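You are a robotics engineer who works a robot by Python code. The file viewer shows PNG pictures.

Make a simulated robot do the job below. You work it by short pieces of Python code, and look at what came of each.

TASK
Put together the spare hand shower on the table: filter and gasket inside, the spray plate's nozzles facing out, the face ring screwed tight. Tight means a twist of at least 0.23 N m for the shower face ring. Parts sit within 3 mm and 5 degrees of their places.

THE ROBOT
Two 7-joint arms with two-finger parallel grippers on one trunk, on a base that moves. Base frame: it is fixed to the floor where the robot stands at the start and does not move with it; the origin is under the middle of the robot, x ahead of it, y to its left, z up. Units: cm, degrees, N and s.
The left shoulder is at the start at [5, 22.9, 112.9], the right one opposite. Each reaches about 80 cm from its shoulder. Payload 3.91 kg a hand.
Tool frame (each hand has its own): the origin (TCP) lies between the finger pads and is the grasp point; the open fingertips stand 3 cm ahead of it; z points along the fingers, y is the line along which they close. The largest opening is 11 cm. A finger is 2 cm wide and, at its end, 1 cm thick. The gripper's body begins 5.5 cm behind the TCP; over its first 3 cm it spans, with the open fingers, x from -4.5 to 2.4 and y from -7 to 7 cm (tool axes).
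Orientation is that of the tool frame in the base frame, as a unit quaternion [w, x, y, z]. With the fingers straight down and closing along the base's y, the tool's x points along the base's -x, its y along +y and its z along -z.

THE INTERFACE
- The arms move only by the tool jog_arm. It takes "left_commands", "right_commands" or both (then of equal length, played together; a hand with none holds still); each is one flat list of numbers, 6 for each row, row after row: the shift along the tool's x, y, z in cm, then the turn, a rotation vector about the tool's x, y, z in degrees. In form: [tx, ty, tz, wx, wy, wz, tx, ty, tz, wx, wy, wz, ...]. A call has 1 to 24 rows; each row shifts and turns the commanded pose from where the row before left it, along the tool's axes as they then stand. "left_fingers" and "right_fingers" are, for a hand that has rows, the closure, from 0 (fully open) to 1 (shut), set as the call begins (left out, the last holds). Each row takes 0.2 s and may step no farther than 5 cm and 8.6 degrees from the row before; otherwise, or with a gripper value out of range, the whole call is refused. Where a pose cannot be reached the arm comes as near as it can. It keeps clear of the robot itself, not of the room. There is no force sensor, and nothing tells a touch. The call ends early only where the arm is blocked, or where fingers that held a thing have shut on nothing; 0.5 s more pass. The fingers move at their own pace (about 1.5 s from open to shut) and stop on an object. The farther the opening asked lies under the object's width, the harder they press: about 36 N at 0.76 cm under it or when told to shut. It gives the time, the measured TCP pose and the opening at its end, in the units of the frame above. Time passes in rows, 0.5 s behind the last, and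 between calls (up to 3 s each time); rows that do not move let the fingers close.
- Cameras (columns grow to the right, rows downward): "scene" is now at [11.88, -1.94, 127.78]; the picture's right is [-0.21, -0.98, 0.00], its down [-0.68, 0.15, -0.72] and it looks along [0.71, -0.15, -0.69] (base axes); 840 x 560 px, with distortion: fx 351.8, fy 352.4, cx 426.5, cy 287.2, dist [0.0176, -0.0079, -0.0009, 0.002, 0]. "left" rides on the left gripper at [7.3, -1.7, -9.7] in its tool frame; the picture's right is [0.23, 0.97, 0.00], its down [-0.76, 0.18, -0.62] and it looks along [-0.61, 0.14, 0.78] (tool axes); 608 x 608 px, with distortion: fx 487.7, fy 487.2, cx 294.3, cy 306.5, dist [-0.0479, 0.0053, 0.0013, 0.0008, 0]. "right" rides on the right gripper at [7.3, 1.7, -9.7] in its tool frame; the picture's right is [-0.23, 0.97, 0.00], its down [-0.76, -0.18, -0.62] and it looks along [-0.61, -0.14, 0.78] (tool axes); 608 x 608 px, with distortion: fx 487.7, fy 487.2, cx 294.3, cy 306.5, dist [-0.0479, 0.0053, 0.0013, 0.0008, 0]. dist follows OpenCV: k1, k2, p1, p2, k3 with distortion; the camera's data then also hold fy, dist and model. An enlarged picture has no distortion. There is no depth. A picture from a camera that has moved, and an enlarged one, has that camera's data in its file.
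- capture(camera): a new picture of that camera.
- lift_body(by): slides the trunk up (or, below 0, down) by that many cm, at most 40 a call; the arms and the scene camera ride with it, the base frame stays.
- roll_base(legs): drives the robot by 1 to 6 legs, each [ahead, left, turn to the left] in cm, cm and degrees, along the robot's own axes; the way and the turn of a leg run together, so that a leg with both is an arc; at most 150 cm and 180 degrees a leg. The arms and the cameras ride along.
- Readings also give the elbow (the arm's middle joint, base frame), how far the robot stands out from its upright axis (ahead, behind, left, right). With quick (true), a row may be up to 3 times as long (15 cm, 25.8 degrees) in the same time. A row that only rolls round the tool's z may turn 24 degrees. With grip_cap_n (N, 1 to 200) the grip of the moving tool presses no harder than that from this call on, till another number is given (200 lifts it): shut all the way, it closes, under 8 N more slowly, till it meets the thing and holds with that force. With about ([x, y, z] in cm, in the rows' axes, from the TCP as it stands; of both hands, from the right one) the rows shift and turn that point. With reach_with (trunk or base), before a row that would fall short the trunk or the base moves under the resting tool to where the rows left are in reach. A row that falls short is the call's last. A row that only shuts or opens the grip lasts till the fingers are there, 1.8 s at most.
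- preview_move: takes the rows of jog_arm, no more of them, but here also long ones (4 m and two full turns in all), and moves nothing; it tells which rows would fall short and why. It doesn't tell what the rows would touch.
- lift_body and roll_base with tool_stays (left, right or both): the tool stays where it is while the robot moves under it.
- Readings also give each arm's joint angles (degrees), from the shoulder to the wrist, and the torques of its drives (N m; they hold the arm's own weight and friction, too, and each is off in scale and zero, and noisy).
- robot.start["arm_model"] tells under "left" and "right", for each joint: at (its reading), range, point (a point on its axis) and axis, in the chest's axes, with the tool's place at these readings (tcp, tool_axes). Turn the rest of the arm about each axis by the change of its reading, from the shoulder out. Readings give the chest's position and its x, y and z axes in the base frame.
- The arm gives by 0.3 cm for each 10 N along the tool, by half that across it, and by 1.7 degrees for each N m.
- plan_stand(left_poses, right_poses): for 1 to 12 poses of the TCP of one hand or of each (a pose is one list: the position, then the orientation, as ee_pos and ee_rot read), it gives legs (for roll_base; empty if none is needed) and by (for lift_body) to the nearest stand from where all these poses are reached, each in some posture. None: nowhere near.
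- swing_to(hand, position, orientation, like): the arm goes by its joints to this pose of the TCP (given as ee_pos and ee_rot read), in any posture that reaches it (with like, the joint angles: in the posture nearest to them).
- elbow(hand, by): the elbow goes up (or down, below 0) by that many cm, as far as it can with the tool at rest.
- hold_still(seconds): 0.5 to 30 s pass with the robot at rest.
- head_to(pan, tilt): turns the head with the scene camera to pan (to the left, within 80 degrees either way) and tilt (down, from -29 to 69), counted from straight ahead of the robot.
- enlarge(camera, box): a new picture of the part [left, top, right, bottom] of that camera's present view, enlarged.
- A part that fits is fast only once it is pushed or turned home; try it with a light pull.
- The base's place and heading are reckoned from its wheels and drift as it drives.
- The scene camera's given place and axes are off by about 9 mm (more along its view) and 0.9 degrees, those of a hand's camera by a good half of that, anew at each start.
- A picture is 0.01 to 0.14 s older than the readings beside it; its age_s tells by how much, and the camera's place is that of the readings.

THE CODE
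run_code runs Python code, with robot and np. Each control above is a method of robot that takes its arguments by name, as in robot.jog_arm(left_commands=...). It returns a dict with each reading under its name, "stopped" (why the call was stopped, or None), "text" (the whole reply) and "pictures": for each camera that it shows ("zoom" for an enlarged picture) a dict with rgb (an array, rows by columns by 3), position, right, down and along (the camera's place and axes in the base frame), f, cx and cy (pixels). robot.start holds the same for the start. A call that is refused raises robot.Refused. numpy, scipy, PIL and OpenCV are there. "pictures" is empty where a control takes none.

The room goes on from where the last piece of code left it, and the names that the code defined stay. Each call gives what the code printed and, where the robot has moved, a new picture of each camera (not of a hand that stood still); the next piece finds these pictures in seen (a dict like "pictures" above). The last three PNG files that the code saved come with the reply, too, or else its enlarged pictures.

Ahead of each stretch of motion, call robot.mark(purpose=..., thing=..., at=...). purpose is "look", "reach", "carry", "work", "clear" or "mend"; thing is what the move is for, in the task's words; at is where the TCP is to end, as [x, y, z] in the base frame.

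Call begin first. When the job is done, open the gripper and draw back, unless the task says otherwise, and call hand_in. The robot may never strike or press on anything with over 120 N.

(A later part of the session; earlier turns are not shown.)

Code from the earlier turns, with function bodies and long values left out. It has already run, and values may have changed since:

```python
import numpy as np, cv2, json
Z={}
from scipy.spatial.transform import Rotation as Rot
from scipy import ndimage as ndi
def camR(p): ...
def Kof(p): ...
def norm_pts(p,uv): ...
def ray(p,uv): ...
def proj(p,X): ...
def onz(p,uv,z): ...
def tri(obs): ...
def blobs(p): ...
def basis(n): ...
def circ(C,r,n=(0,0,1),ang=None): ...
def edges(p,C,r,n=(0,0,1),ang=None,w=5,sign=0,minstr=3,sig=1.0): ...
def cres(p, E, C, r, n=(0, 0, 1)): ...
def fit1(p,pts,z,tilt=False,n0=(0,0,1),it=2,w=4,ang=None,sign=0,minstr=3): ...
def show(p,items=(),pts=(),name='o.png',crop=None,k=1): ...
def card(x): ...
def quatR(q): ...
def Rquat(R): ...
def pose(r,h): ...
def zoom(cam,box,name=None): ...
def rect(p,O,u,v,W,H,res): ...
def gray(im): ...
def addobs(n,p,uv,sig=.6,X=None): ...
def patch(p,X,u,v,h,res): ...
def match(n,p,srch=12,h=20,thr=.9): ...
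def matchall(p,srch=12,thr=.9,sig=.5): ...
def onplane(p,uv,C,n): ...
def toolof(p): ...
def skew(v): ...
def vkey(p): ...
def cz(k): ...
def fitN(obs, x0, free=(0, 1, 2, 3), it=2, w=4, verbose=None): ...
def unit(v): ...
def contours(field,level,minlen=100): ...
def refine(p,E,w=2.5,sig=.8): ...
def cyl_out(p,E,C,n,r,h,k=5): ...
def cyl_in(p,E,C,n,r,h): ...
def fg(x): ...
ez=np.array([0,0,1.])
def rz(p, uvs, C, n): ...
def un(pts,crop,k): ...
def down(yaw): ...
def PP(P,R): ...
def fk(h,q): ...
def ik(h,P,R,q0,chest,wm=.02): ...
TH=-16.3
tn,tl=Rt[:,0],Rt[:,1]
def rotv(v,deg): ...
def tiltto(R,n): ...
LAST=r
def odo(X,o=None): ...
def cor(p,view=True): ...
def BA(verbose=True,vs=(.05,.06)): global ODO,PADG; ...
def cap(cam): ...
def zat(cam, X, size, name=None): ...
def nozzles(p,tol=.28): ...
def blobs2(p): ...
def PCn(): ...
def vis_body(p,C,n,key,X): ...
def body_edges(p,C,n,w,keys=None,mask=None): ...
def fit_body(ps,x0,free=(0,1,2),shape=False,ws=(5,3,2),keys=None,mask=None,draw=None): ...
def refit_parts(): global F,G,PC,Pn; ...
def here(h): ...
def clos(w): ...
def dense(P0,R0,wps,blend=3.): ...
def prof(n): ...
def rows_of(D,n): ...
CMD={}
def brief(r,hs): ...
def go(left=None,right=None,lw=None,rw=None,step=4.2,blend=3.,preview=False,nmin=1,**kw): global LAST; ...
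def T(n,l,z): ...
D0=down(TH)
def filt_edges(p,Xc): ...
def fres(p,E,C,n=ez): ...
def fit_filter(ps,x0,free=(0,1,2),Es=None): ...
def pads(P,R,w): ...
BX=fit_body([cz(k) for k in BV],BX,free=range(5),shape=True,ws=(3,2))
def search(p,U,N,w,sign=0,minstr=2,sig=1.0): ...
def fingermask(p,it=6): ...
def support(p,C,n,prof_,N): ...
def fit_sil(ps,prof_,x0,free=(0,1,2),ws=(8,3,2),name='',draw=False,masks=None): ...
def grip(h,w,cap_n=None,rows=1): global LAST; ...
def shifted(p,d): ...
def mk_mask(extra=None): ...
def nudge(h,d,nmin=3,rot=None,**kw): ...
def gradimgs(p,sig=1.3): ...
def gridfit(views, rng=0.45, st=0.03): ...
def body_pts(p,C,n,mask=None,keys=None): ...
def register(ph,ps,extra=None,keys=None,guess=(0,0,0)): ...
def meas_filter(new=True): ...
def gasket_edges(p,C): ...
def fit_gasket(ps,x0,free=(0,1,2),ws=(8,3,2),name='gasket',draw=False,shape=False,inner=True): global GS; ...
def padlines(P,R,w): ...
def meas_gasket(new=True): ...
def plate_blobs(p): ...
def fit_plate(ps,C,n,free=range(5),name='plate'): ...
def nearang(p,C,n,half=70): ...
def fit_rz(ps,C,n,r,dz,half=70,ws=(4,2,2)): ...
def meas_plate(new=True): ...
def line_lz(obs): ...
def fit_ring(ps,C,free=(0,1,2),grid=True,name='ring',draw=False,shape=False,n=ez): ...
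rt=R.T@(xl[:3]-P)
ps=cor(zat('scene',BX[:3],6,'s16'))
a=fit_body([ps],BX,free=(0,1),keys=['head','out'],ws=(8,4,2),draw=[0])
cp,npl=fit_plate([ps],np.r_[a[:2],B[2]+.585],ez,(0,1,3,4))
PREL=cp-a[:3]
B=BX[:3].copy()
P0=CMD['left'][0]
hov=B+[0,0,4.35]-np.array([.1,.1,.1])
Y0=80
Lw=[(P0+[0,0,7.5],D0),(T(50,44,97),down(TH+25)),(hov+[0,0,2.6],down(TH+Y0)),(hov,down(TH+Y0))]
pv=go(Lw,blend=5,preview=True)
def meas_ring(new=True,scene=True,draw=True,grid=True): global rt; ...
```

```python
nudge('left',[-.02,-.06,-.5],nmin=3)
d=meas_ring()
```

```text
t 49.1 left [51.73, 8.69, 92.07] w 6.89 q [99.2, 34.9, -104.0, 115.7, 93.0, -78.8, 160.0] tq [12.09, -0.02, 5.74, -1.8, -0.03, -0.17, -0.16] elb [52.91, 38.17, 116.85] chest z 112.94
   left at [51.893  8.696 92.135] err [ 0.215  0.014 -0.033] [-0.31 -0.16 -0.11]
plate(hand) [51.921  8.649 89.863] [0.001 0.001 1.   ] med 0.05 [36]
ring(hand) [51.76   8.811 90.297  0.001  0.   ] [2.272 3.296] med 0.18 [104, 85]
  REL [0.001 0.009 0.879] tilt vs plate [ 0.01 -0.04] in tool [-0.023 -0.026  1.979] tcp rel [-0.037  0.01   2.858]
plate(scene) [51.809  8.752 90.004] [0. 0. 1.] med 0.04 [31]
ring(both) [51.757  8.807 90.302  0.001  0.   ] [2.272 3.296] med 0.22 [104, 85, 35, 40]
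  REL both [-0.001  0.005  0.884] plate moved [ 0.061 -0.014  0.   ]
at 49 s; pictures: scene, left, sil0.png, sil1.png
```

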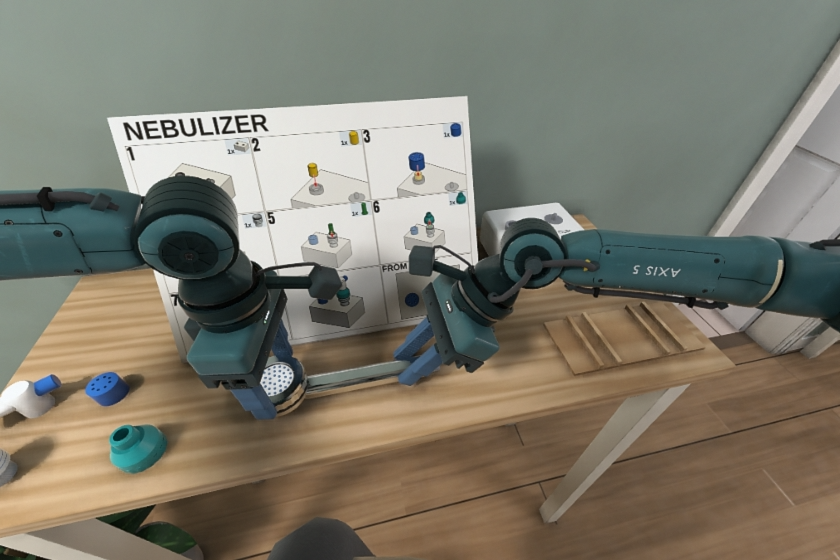

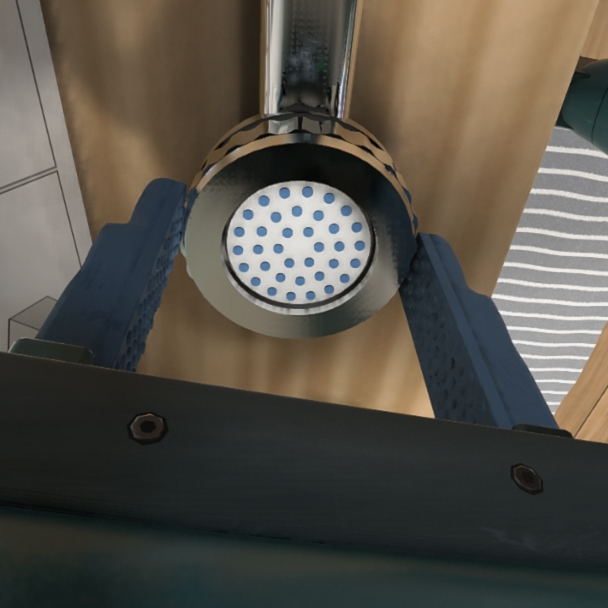

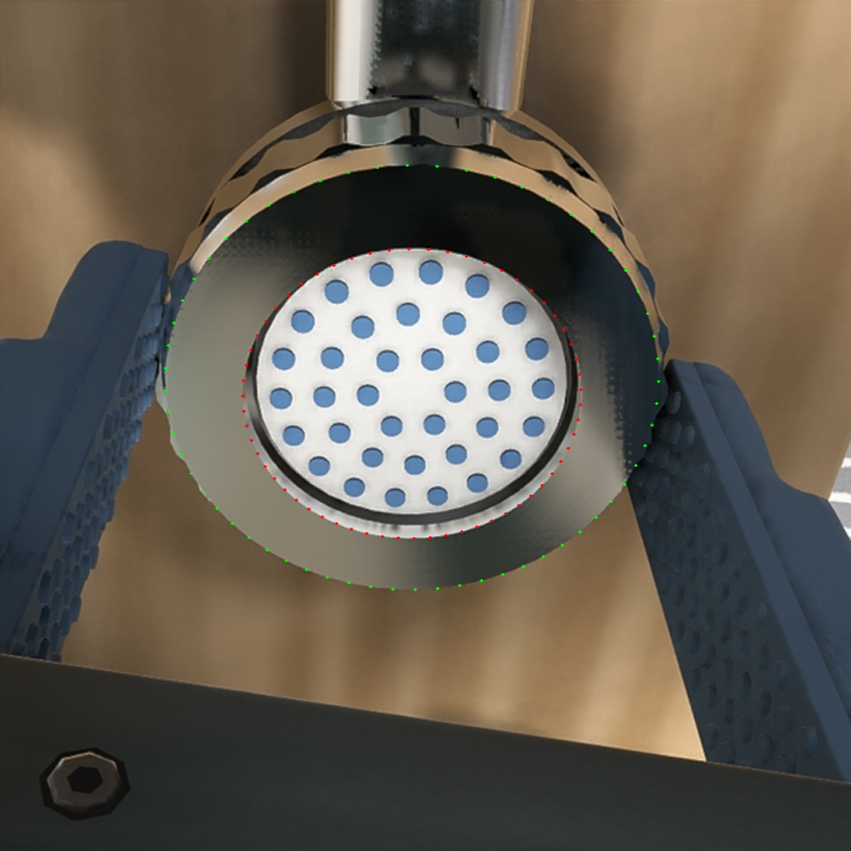

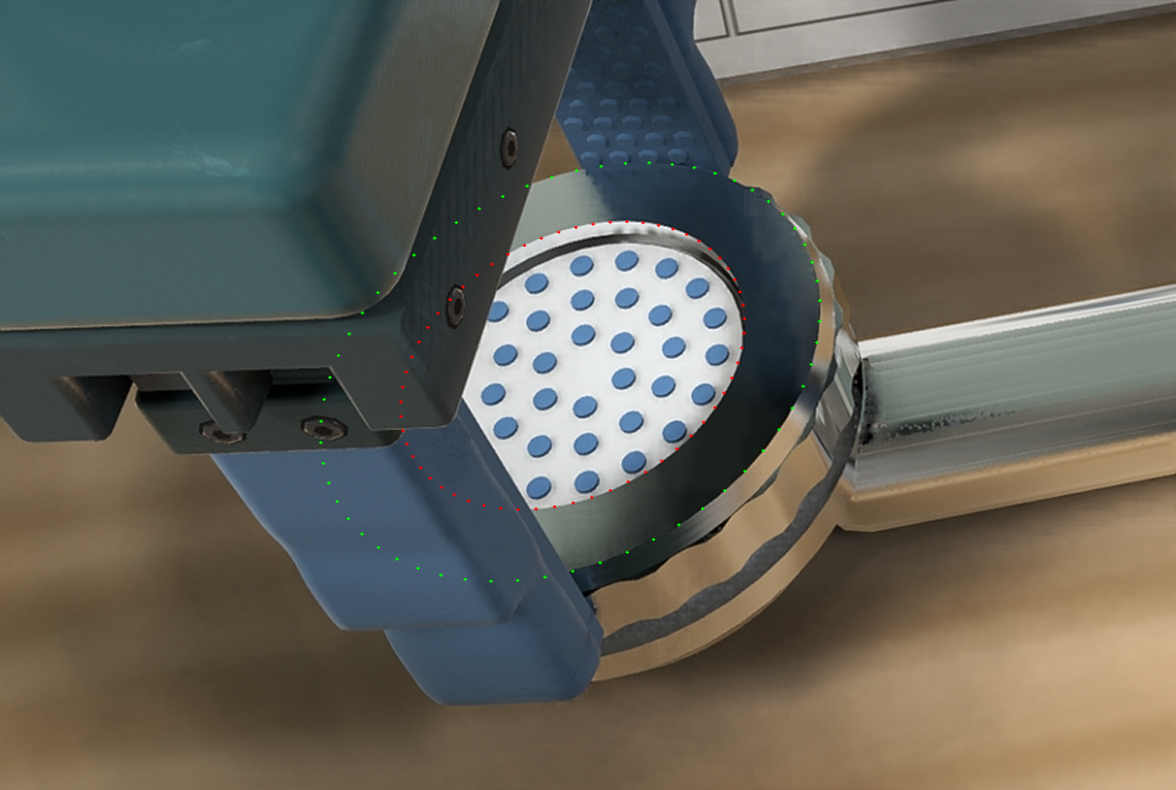

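```python
ANG=0
def twist(deg,feed,step=20,**kw):
    global LAST,ANG
    n=1
    while abs(deg)*np.diff(prof(n)).max()>step: n+=1
    f=np.diff(prof(n));rows=[]
    for u in f: rows+=[0,0,float(feed*u),0,0,float(deg*u)]
    r=robot.jog_arm(left_commands=rows,**kw);LAST=r;brief(r,['left','right']);P,R=CMD['left']
    CMD['left']=(P+R[:,2]*feed,R@Rot.from_euler('z',deg,degrees=True).as_matrix());ANG+=deg
    if r['stopped']: CMD['left']=None;print(r['text'])
    return r
robot.mark(purpose='work',thing='face ring',at=[round(float(v),1) for v in B+[0,0,2.6]])
r=twist(170,.15,grip_cap_n=9)
d=meas_ring()
```

```text
t 51.9 left [51.8, 8.75, 92.08] w 6.92 q [97.7, 35.1, -102.2, 115.3, 92.5, -80.2, -10.2] tq [10.83, -2.2, 6.0, -0.94, 0.08, 0.61, -0.16] elb [53.07, 38.36, 115.91] chest z 112.91
t 51.9 right [46.97, -7.58, 89.38] w 2.68 q [69.8, 50.6, -83.7, 117.4, -86.2, 51.4, -31.2] tq [10.73, 0.01, 5.97, 2.76, 0.22, -0.48, -0.08] elb [22.52, -40.87, 105.87] chest z 112.91
plate(hand) [51.823  8.708 89.817] [-0.003 -0.001  1.   ] med 0.04 [36]
ring(hand) [51.76   8.807 90.233 -0.002 -0.006] [2.272 3.296] med 0.13 [96, 84]
  REL [0.002 0.005 0.814] tilt vs plate [ 0.04 -0.27] in tool [-0.013 -0.026  1.948] tcp rel [0.033 0.009 2.762]
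plate(scene) [51.85   8.706 90.004] [0. 0. 1.] med 0.06 [22]
ring(both) [51.757  8.799 90.22  -0.002 -0.006] [2.272 3.296] med 0.21 [95, 84, 30, 48]
  REL both [-0.001 -0.003  0.801] plate moved [ 0.102 -0.06   0.   ]
at 52 s; pictures: scene, left, sil0.png, sil1.png
```

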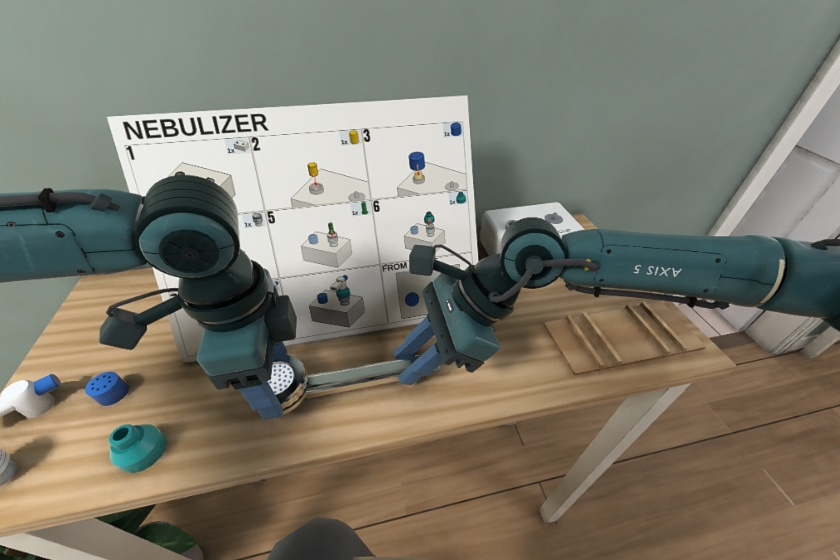

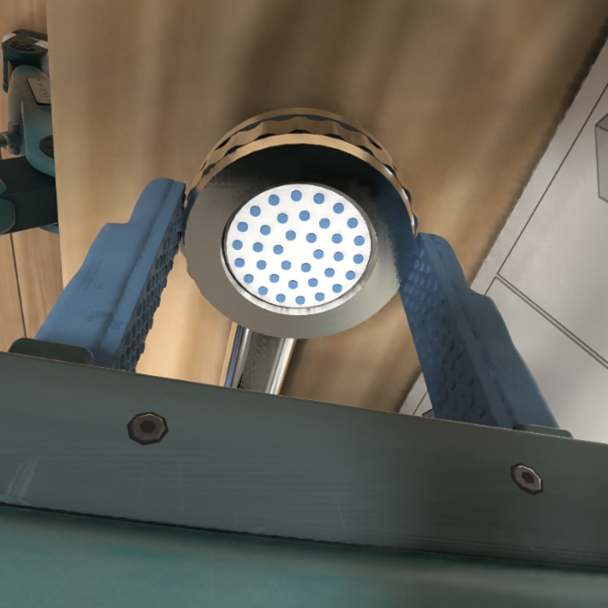

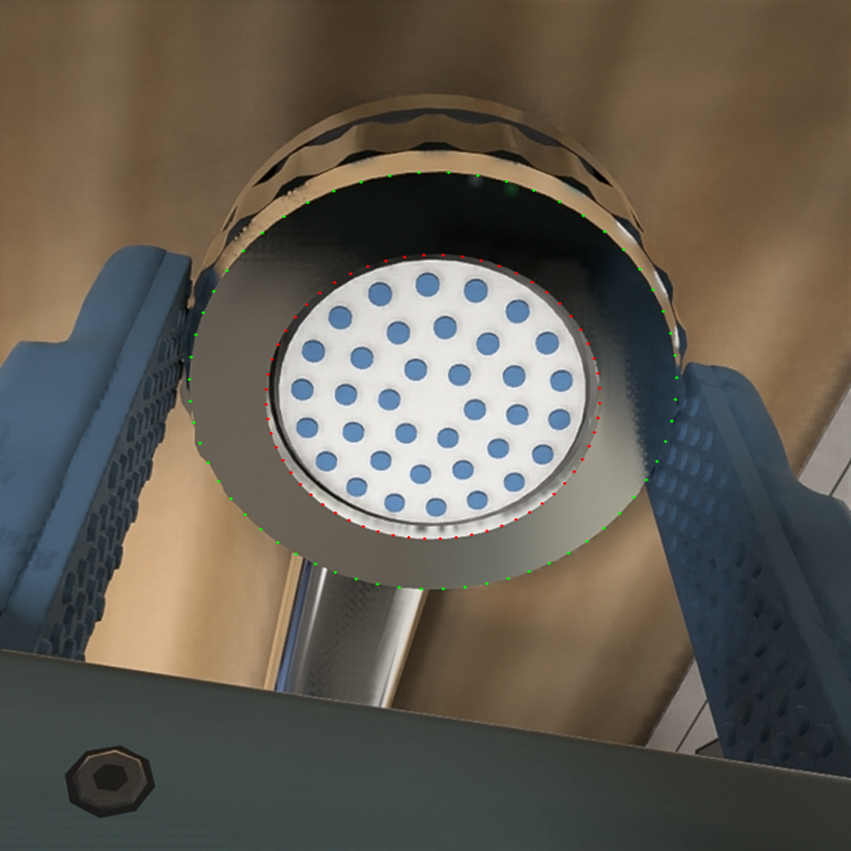

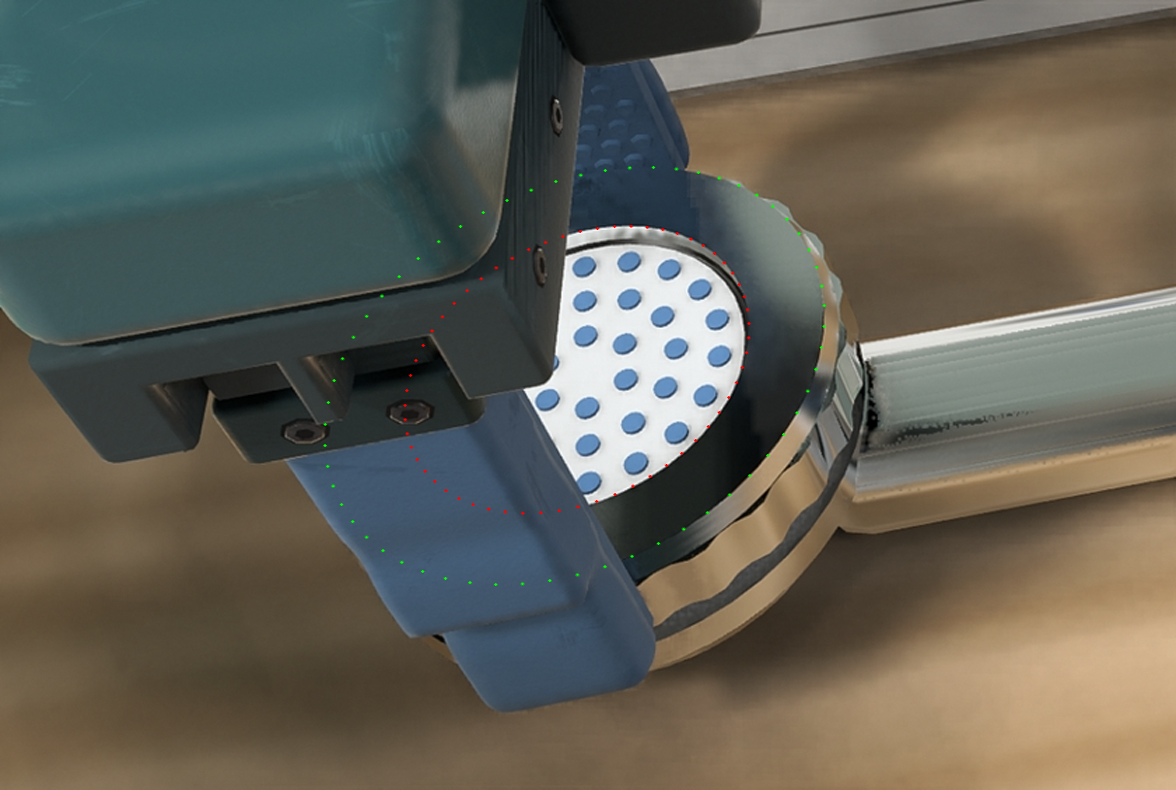

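```python
r=twist(155,.03)
d=meas_ring()
```

```text
t 54.4 left [51.82, 8.76, 92.05] w 6.92 q [96.7, 35.1, -101.1, 115.6, 91.6, -81.1, -164.7] tq [11.99, -2.12, 6.18, -1.18, 0.26, 0.45, -0.19] elb [53.31, 38.1, 115.67] chest z 112.77
t 54.4 right [46.96, -7.57, 89.38] w 2.68 q [70.0, 50.6, -83.6, 117.4, -86.0, 51.5, -31.3] tq [11.38, 0.53, 6.25, 2.45, 0.18, -0.53, -0.07] elb [22.57, -41.07, 105.8] chest z 112.77
plate(hand) [51.816  8.498 89.906] [ 0.002 -0.     1.   ] med 0.03 [36]
ring(hand) [51.758  8.791 90.149 -0.001  0.005] [2.272 3.296] med 0.18 [79, 87]
  REL [-0.001 -0.01   0.73 ] tilt vs plate [-0.15  0.3 ] in tool [-0.008 -0.028  1.94 ] tcp rel [-0.034 -0.017  2.67 ]
plate(scene) [51.808  8.725 90.004] [0. 0. 1.] med 0.16 [7]
ring(both) [51.752  8.796 90.137 -0.001  0.005] [2.272 3.296] med 0.25 [78, 87, 34, 63]
  REL both [-0.006 -0.005  0.718] plate moved [ 0.06  -0.041  0.   ]
at 54 s; pictures: scene, left, sil0.png, sil1.png
```

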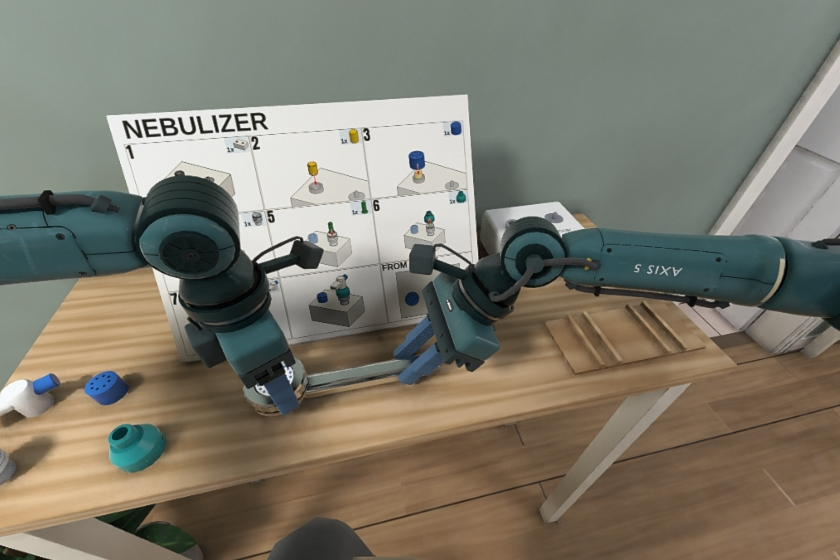

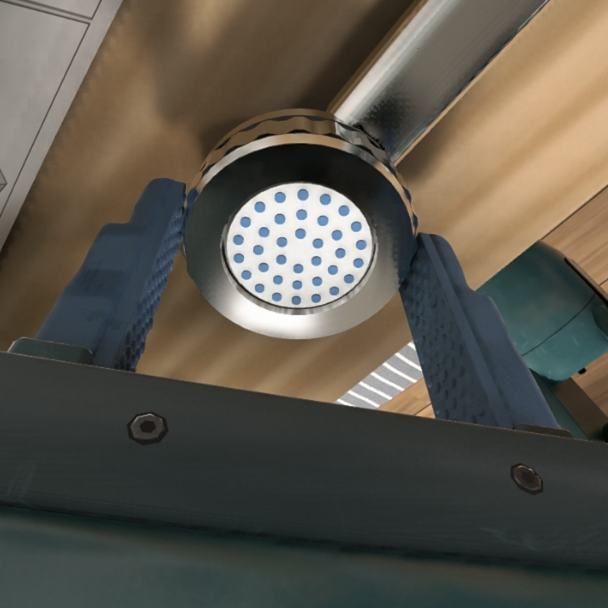

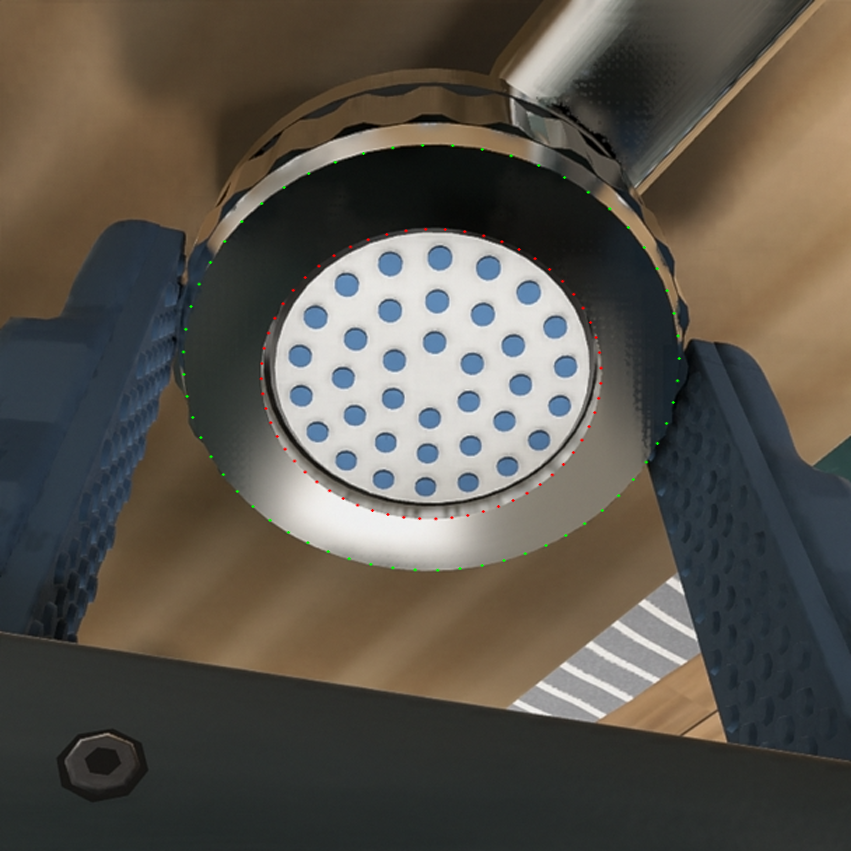

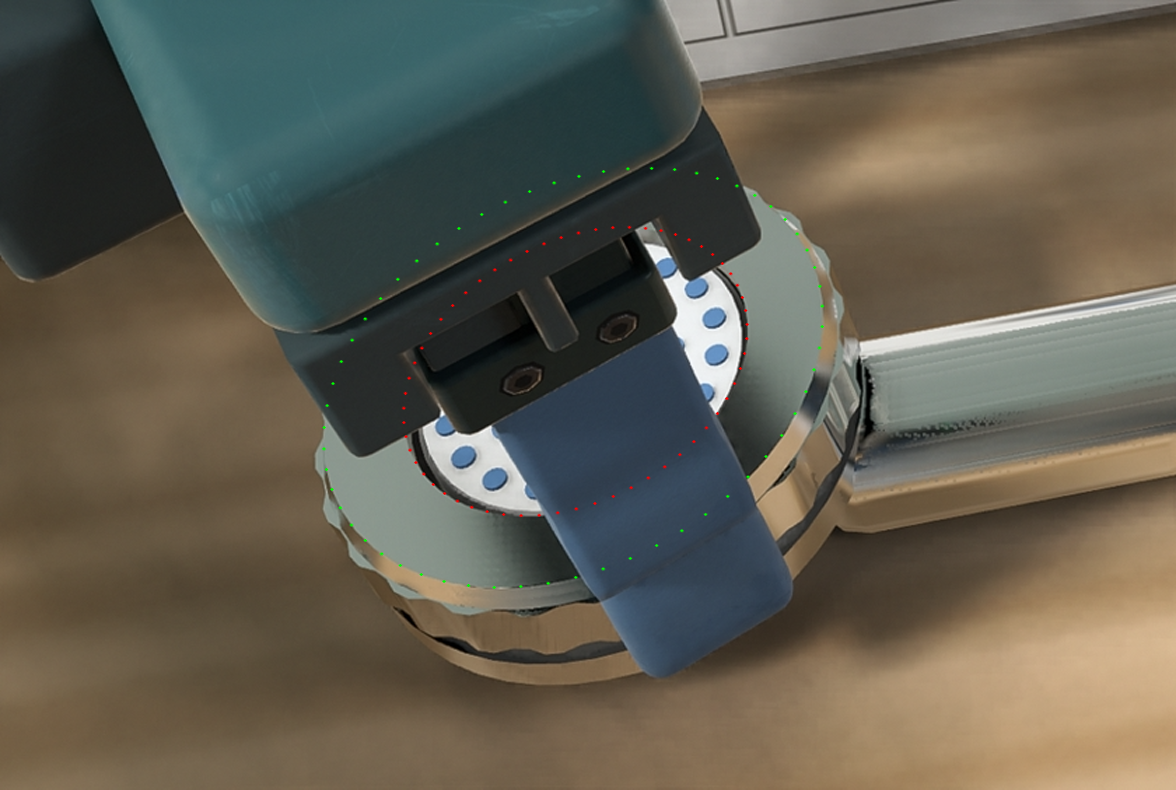

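```python
def twist(deg,feed,step=20,w=None,**kw):
    global LAST,ANG
    n=1
    while abs(deg)*np.diff(prof(n)).max()>step: n+=1
    f=np.diff(prof(n));rows=[]
    if w is not None: rows+=[0.]*6;kw['left_fingers']=clos(w)
    for u in f: rows+=[0,0,float(feed*u),0,0,float(deg*u)]
    r=robot.jog_arm(left_commands=rows,**kw);LAST=r;brief(r,['left','right']);P,R=CMD['left']
    CMD['left']=(P+R[:,2]*feed,R@Rot.from_euler('z',deg,degrees=True).as_matrix())
    if deg>0: ANG+=deg
    if r['stopped']: CMD['left']=None;print(r['text'])
    return r
r=twist(-325,-.14,step=23.5,w=8.0);assert not r['stopped']
d=meas_ring(scene=False,draw=False)
assert abs(rt[0])<.25 and abs(rt[1])<.25 and 1.7<rt[2]<2.2 and d[2]<.78
r=twist(325,.19,step=22,w=0);assert not r['stopped']
d=meas_ring()
```

```text
t 58.9 left [51.85, 8.74, 92.08] w 8.04 q [99.3, 34.6, -104.2, 115.3, 93.3, -78.8, 159.8] tq [12.69, -0.67, 7.18, -1.22, 0.03, 0.15, -0.08] elb [53.2, 38.14, 116.68] chest z 112.93
t 58.9 right [46.98, -7.57, 89.38] w 2.68 q [69.9, 50.5, -83.7, 117.3, -86.0, 51.5, -31.4] tq [10.61, 0.51, 6.03, 2.27, 0.24, -0.42, -0.03] elb [22.68, -40.95, 105.73] chest z 112.93
plate(hand) [51.832  8.621 89.911] [0.002 0.001 1.   ] med 0.04 [36]
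ring(hand) [51.756  8.808 90.123  0.001  0.001] [2.272 3.296] med 0.12 [76, 105]
  REL [-0.002  0.006  0.705] tilt vs plate [-0.08  0.  ] in tool [-0.023  0.025  1.986] tcp rel [ 0.012 -0.022  2.691]
t 64.0 left [51.88, 8.74, 91.77] w 6.95 q [95.4, 35.3, -100.2, 115.5, 91.0, -81.6, -164.9] tq [12.95, -1.3, 6.97, -1.23, 0.01, 0.11, -0.18] elb [53.21, 38.46, 115.2] chest z 112.97
t 64.0 right [46.98, -7.57, 89.38] w 2.68 q [69.8, 50.5, -83.7, 117.3, -86.1, 51.4, -31.4] tq [10.76, 0.52, 5.9, 2.32, 0.18, -0.43, -0.03] elb [22.56, -40.67, 105.97] chest z 112.97
plate(hand) [51.878  8.722 89.99 ] [ 0.    -0.001  1.   ] med 0.05 [36]
ring(hand) [51.753  8.792 89.963 -0.003  0.002] [2.272 3.296] med 0.19 [98, 85]
  REL [-0.005 -0.01   0.544] tilt vs plate [-0.19  0.18] in tool [-0.011 -0.019  1.973] tcp rel [-0.024 -0.017  2.517]
plate(scene) [51.818  8.736 90.004] [0. 0. 1.] med 0.05 [6]
ring(both) [51.752  8.795 89.957 -0.003  0.002] [2.272 3.296] med 0.22 [99, 85, 42, 61]
  REL both [-0.006 -0.007  0.539] plate moved [ 0.07  -0.029  0.   ]
at 64 s; pictures: scene, sil0.png, sil1.png
```

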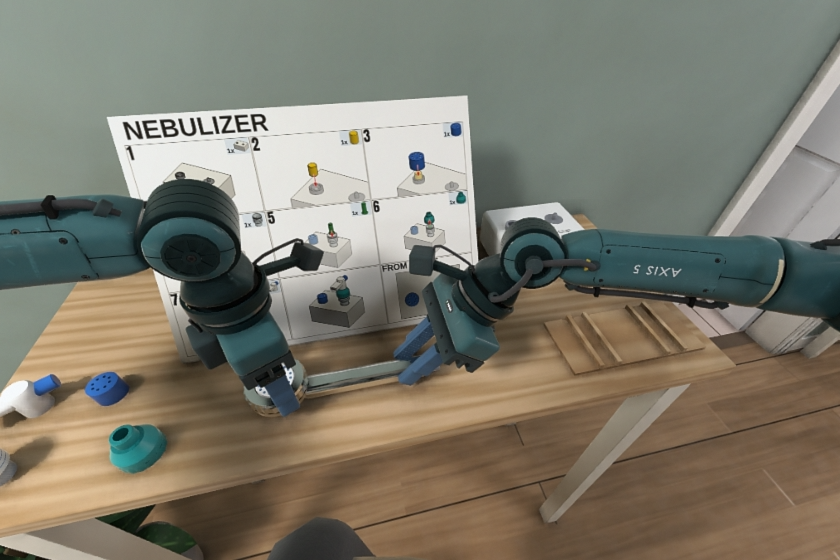

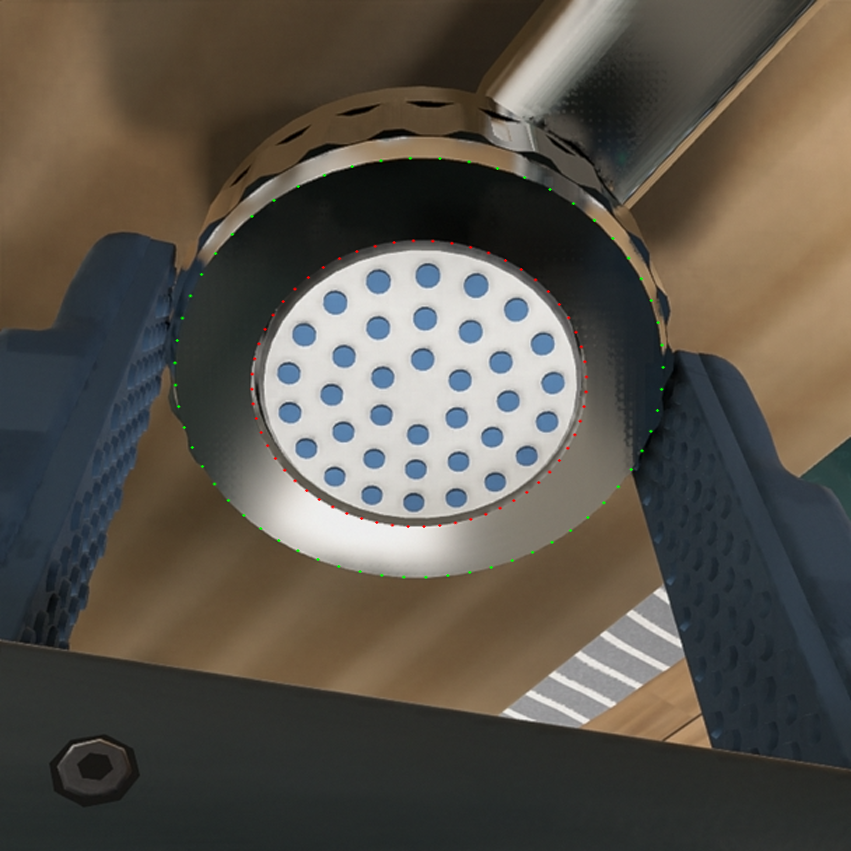

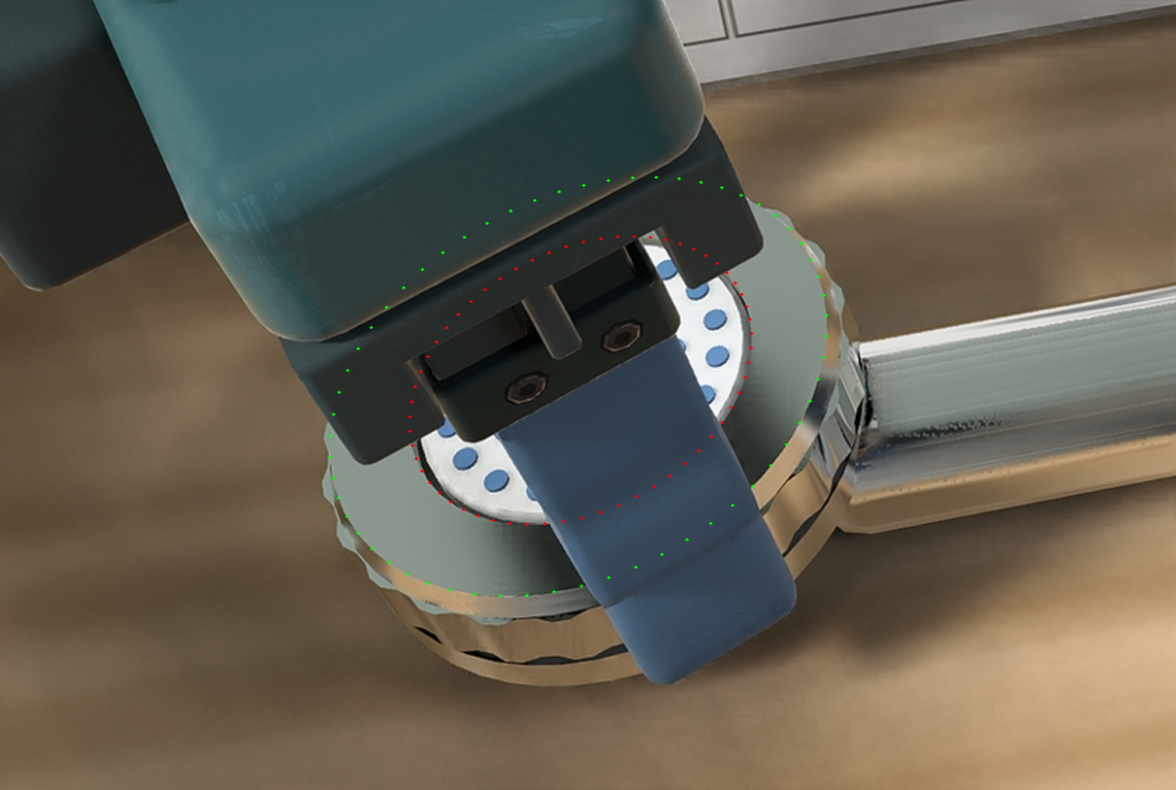

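```python
def ribphase():
    p=cz('l17');P,R=toolof(Z['l17']);a=np.arange(-60,35,.25);out=[]
    for rr,dz in ((3.47,.38),(3.47,1.38)):
        X=P+(rt+np.c_[rr*np.cos(np.radians(a)),rr*np.sin(np.radians(a)),np.full(len(a),dz)])@R.T;U=proj(p,X)
        v=ndi.map_coordinates(p['rgb'].astype(float).mean(2),[U[:,1],U[:,0]],order=1);v=(v-ndi.uniform_filter1d(v,60))*np.hanning(len(v))
        c=(v*np.exp(-1j*24*np.radians(a))).sum();out.append((round(np.degrees(np.angle(c))/24,1),int(abs(c))))
    return out
r=twist(-325,0,step=23.5,w=8.0);assert not r['stopped']
d=meas_ring(scene=False,draw=False);print('ribs',ribphase())
assert abs(rt[0])<.25 and abs(rt[1])<.25 and 1.7<rt[2]<2.2
r=twist(90,.05,w=0,grip_cap_n=8);assert not r['stopped']
d=meas_ring();print('ribs',ribphase())
```

```text
t 68.6 left [51.86, 8.58, 91.89] w 8.04 q [98.3, 34.5, -103.6, 115.2, 92.5, -79.2, 160.1] tq [12.72, -0.78, 7.04, -1.5, 0.16, 0.15, -0.07] elb [53.22, 38.01, 116.35] chest z 113.05
t 68.6 right [46.98, -7.57, 89.38] w 2.68 q [69.7, 50.5, -83.8, 117.2, -86.2, 51.3, -31.5] tq [10.67, 0.6, 5.94, 2.29, 0.2, -0.42, -0.04] elb [22.58, -40.84, 106.0] chest z 113.05
plate(hand) [51.853  8.656 89.861] [ 0.002 -0.001  1.   ] med 0.05 [36]
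ring(hand) [51.759  8.815 89.924  0.    -0.004] [2.272 3.296] med 0.18 [110, 100]
  REL [0.001 0.013 0.505] tilt vs plate [-0.13 -0.14] in tool [-0.093  0.042  2.048] tcp rel [-0.001 -0.089  2.553]
ribs [(np.float64(0.5), 2872), (np.float64(-6.5), 4185)]
t 71.5 left [51.71, 8.82, 91.72] w 6.96 q [97.4, 34.9, -102.5, 115.5, 91.8, -80.0, 70.5] tq [13.38, -1.17, 6.78, -0.84, 0.01, 0.26, -0.34] elb [52.77, 38.41, 115.87] chest z 113.02
t 71.5 right [46.86, -7.69, 89.34] w 2.68 q [69.7, 50.7, -83.8, 117.4, -86.6, 51.1, -30.8] tq [10.65, -0.49, 5.87, 2.99, 0.33, -0.45, -0.26] elb [22.58, -40.84, 106.0] chest z 113.02
plate(hand) [51.975  8.538 89.951] [-0.002 -0.003  1.   ] med 0.05 [36]
ring(hand) [51.781  8.791 89.905 -0.003 -0.003] [2.272 3.296] med 0.1 [98, 88]
  REL [ 0.023 -0.011  0.486] tilt vs plate [-0.06 -0.01] in tool [-0.222 -0.022  2.054] tcp rel [-0.17   0.103  2.54 ]
plate(scene) [52.024  8.617 90.004] [0. 0. 1.] med 0.07 [36]
ring(both) [51.783  8.792 89.902 -0.003 -0.003] [2.272 3.296] med 0.16 [98, 87, 101, 50]
  REL both [ 0.024 -0.01   0.483] plate moved [ 0.277 -0.148  0.   ]
ribs [(np.float64(-4.6), 5566), (np.float64(3.0), 4816)]
at 72 s; pictures: scene, left, sil0.png, sil1.png
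```

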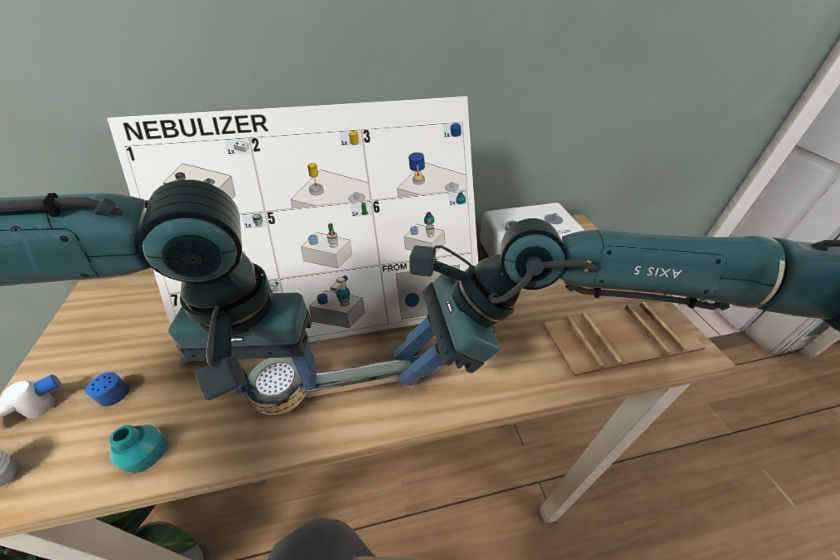

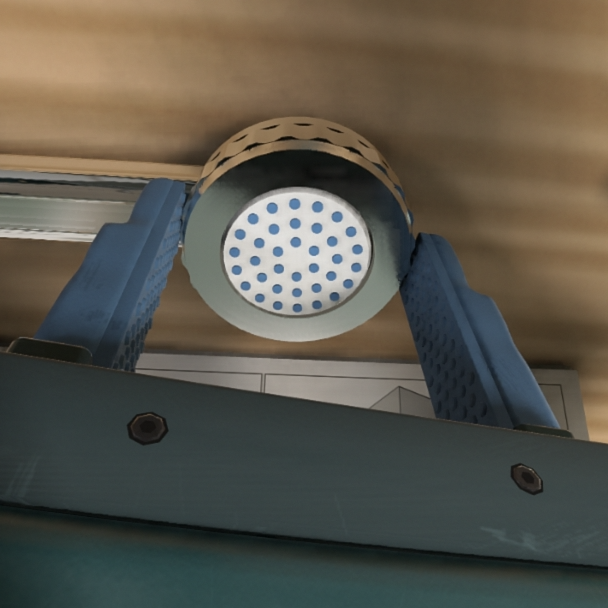

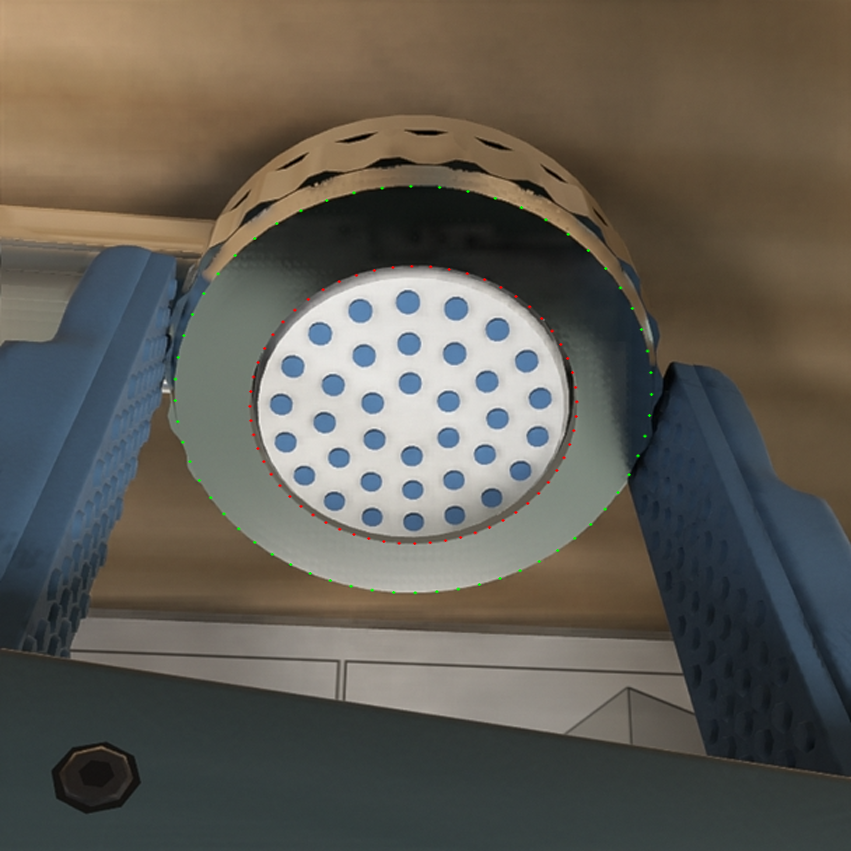

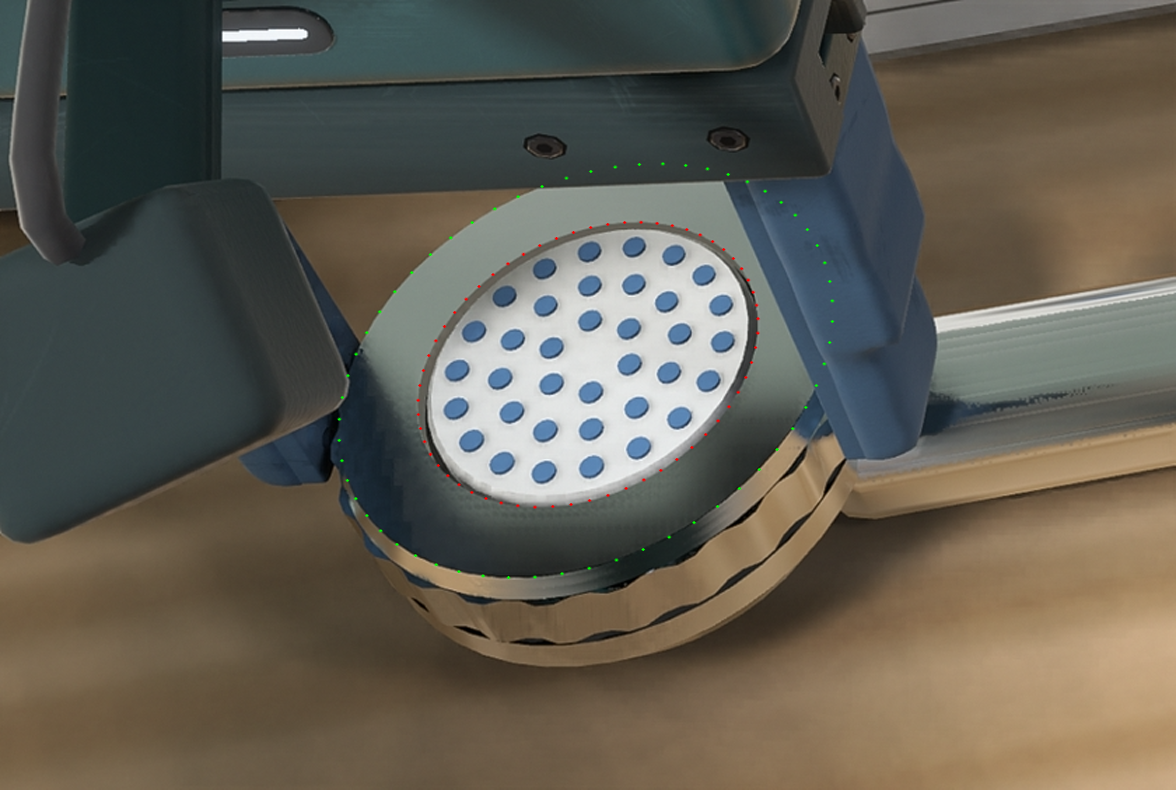

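```python
r=twist(14,0,step=4,w=0,grip_cap_n=14)
d=meas_ring();print('ribs',ribphase())
```

```text
t 73.1 left [51.8, 8.84, 91.72] w 6.97 q [97.9, 34.8, -103.1, 115.4, 92.1, -79.6, 56.9] tq [12.92, -2.88, 7.16, -0.92, 0.18, 0.71, -0.5] elb [53.2, 38.16, 116.01] chest z 113.04
t 73.1 right [46.86, -7.72, 89.34] w 2.68 q [69.8, 50.8, -83.8, 117.5, -86.6, 51.1, -30.6] tq [10.45, -0.43, 6.4, 3.09, 0.42, -0.84, -0.37] elb [22.58, -41.11, 105.79] chest z 113.04
plate(hand) [52.022  8.498 89.959] [-0.    -0.002  1.   ] med 0.03 [36]
ring(hand) [51.781  8.789 89.901 -0.002 -0.002] [2.272 3.296] med 0.12 [85, 86]
  REL [ 0.023 -0.013  0.482] tilt vs plate [-0.13 -0.02] in tool [-0.255 -0.018  1.997] tcp rel [-0.162  0.16   2.479]
plate(scene) [52.05   8.587 90.004] [0. 0. 1.] med 0.05 [31]
ring(both) [51.781  8.789 89.902 -0.002 -0.002] [2.272 3.296] med 0.13 [85, 86, 49, 35]
  REL both [ 0.023 -0.013  0.483] plate moved [ 0.302 -0.179  0.   ]
ribs [(np.float64(2.3), 5402), (np.float64(-5.1), 4826)]
at 73 s; pictures: scene, left, sil0.png, sil1.png
```

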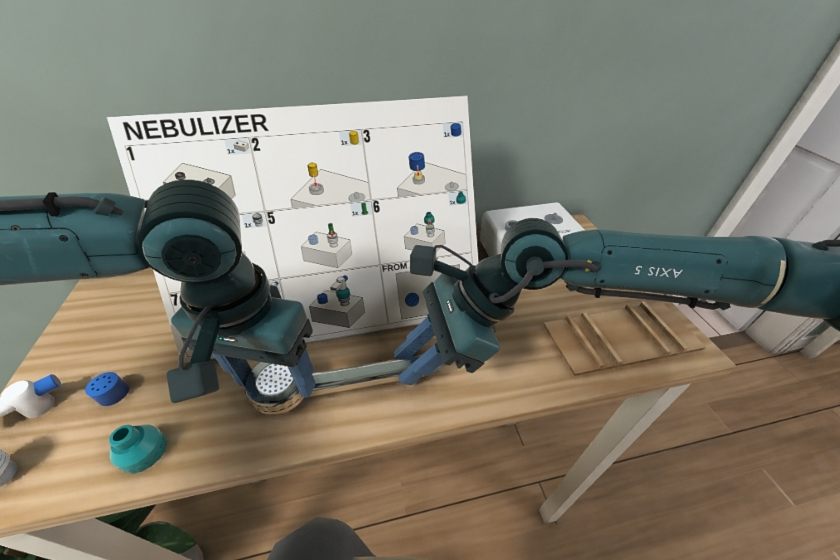

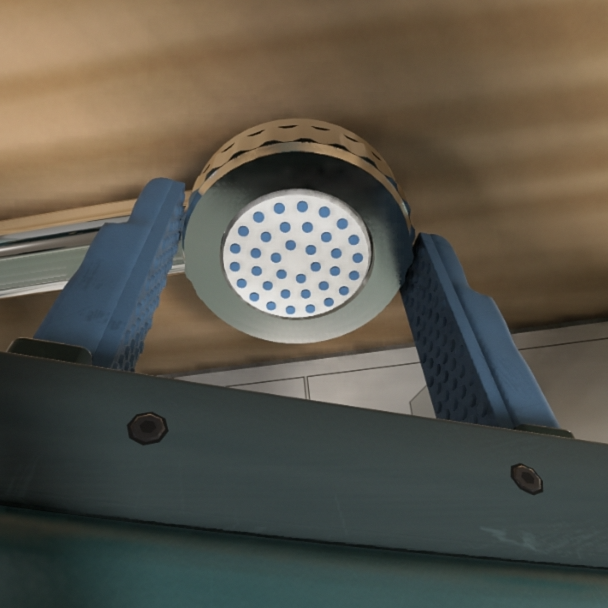

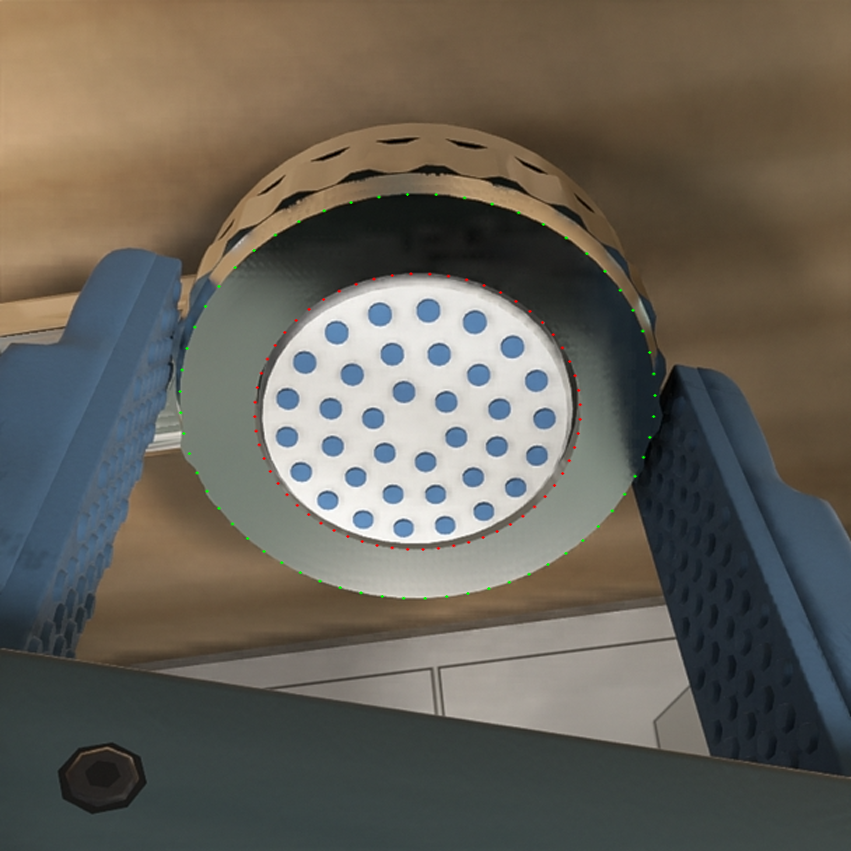

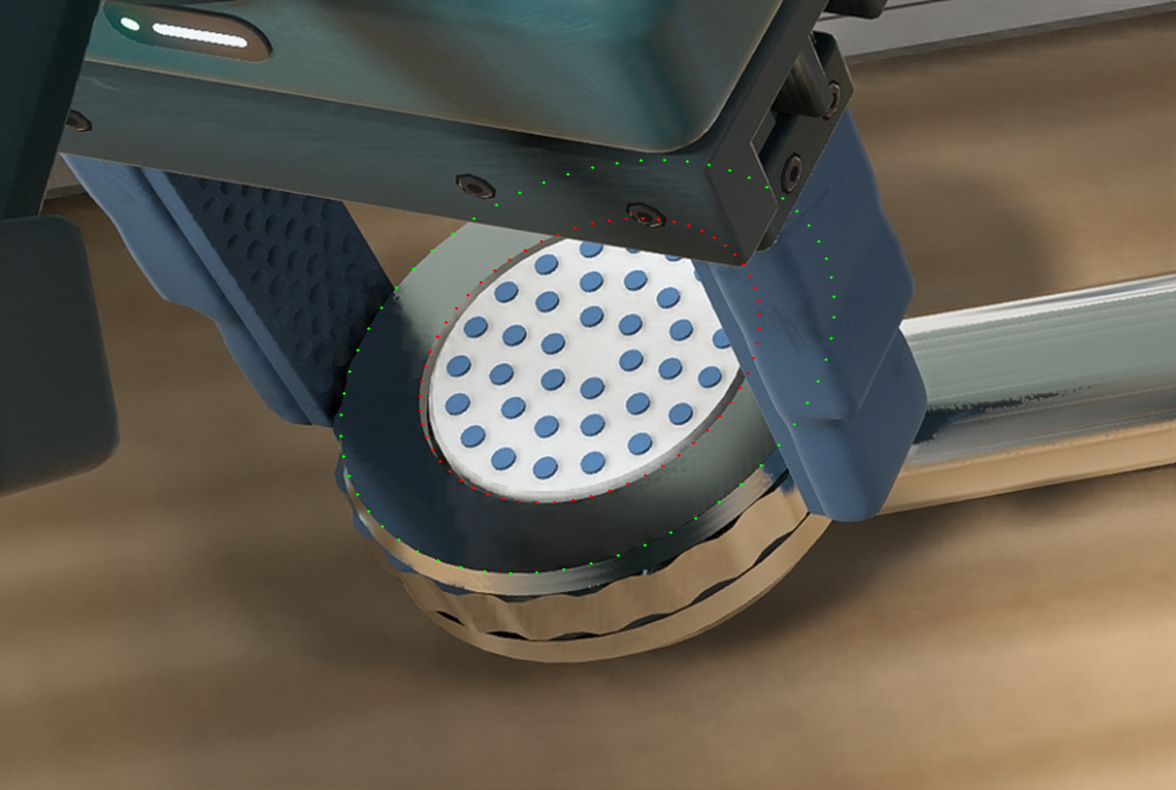

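```python
PL,RL=CMD['left'];PR,RR_=CMD['right']
Lw=[(PL+[0,0,6],RL),(PL+[0,0,12]+tl*12-tn*2,RL)];Rw=[(PR+[0,0,6],RR_),(PR+[0,0,13]-tl*8-tn*2,RR_)]
pv=go(Lw,Rw,blend=5,preview=True);assert 'every row' in pv['text']
robot.mark(purpose='clear',thing='hand shower',at=[round(float(v),1) for v in Lw[-1][0]])
r=robot.jog_arm(left_commands=[0.]*6,right_commands=[0.]*6,left_fingers=clos(9),right_fingers=clos(5.5));brief(r,['left','right'])
assert r['left_width']>8.5 and r['right_width']>5
r=go(Lw,Rw,lw=11,rw=9,blend=5)
ps=cor(zat('scene',B,6,'s20'));c,n=fit_plate([ps],B+PREL+[.2,-.1,0],ez,(0,1,3,4))
x,_=fit_ring([ps],c-[0,0,.1],free=(0,1,3,4),grid=False);print(x[:3]-c)
zoom('scene',[0,170,420,500]);zoom('scene',[380,150,760,420]);
```

```text
7 rows every row is in reach
t 73.9 left [51.78, 8.64, 91.67] w 8.96 q [97.8, 34.6, -103.1, 115.4, 92.1, -79.6, 56.5] tq [12.98, -0.61, 6.67, -1.12, 0.1, 0.13, -0.13] elb [53.26, 38.3, 116.2] chest z 113.05
t 73.9 right [46.94, -7.54, 89.46] w 5.47 q [69.8, 50.4, -83.7, 117.1, -85.9, 51.5, -31.9] tq [10.85, 0.23, 5.94, 2.02, 0.33, -0.34, -0.05] elb [22.55, -41.23, 105.68] chest z 113.05
t 75.7 left [53.19, 20.87, 103.83] w 10.96 q [111.7, 58.6, -94.9, 122.4, 106.7, -95.5, 40.7] tq [10.78, -3.13, 6.45, -2.74, 0.13, 0.08, -0.05] elb [46.53, 49.88, 119.63] chest z 113.03
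t 75.7 right [42.85, -14.76, 102.4] w 8.96 q [80.4, 66.4, -70.9, 123.4, -64.5, 67.3, -36.7] tq [9.41, 0.25, 5.64, 0.46, 0.36, -0.35, -0.02] elb [15.36, -44.06, 110.92] chest z 113.03
   left at [ 53.231  20.92  103.845] err [ 0.104  0.159 -0.043] [ 0.1  -0.01  0.08]
   right at [ 42.803 -14.867 102.415] err [-0.12  -0.03  -0.043] [ 0.33 -0.35  0.53]
plate [52.031  8.57  90.004] [ 0.001 -0.003  1.   ] med 0.06 [36]
ring [52.064  8.602 89.904 -0.    -0.003] [2.272 3.296] med 0.14 [92, 113]
[ 0.033  0.032 -0.1  ]
at 76 s; pictures: scene, right, left, 312_zoom.png, 313_zoom.png, 314_zoom.png
```

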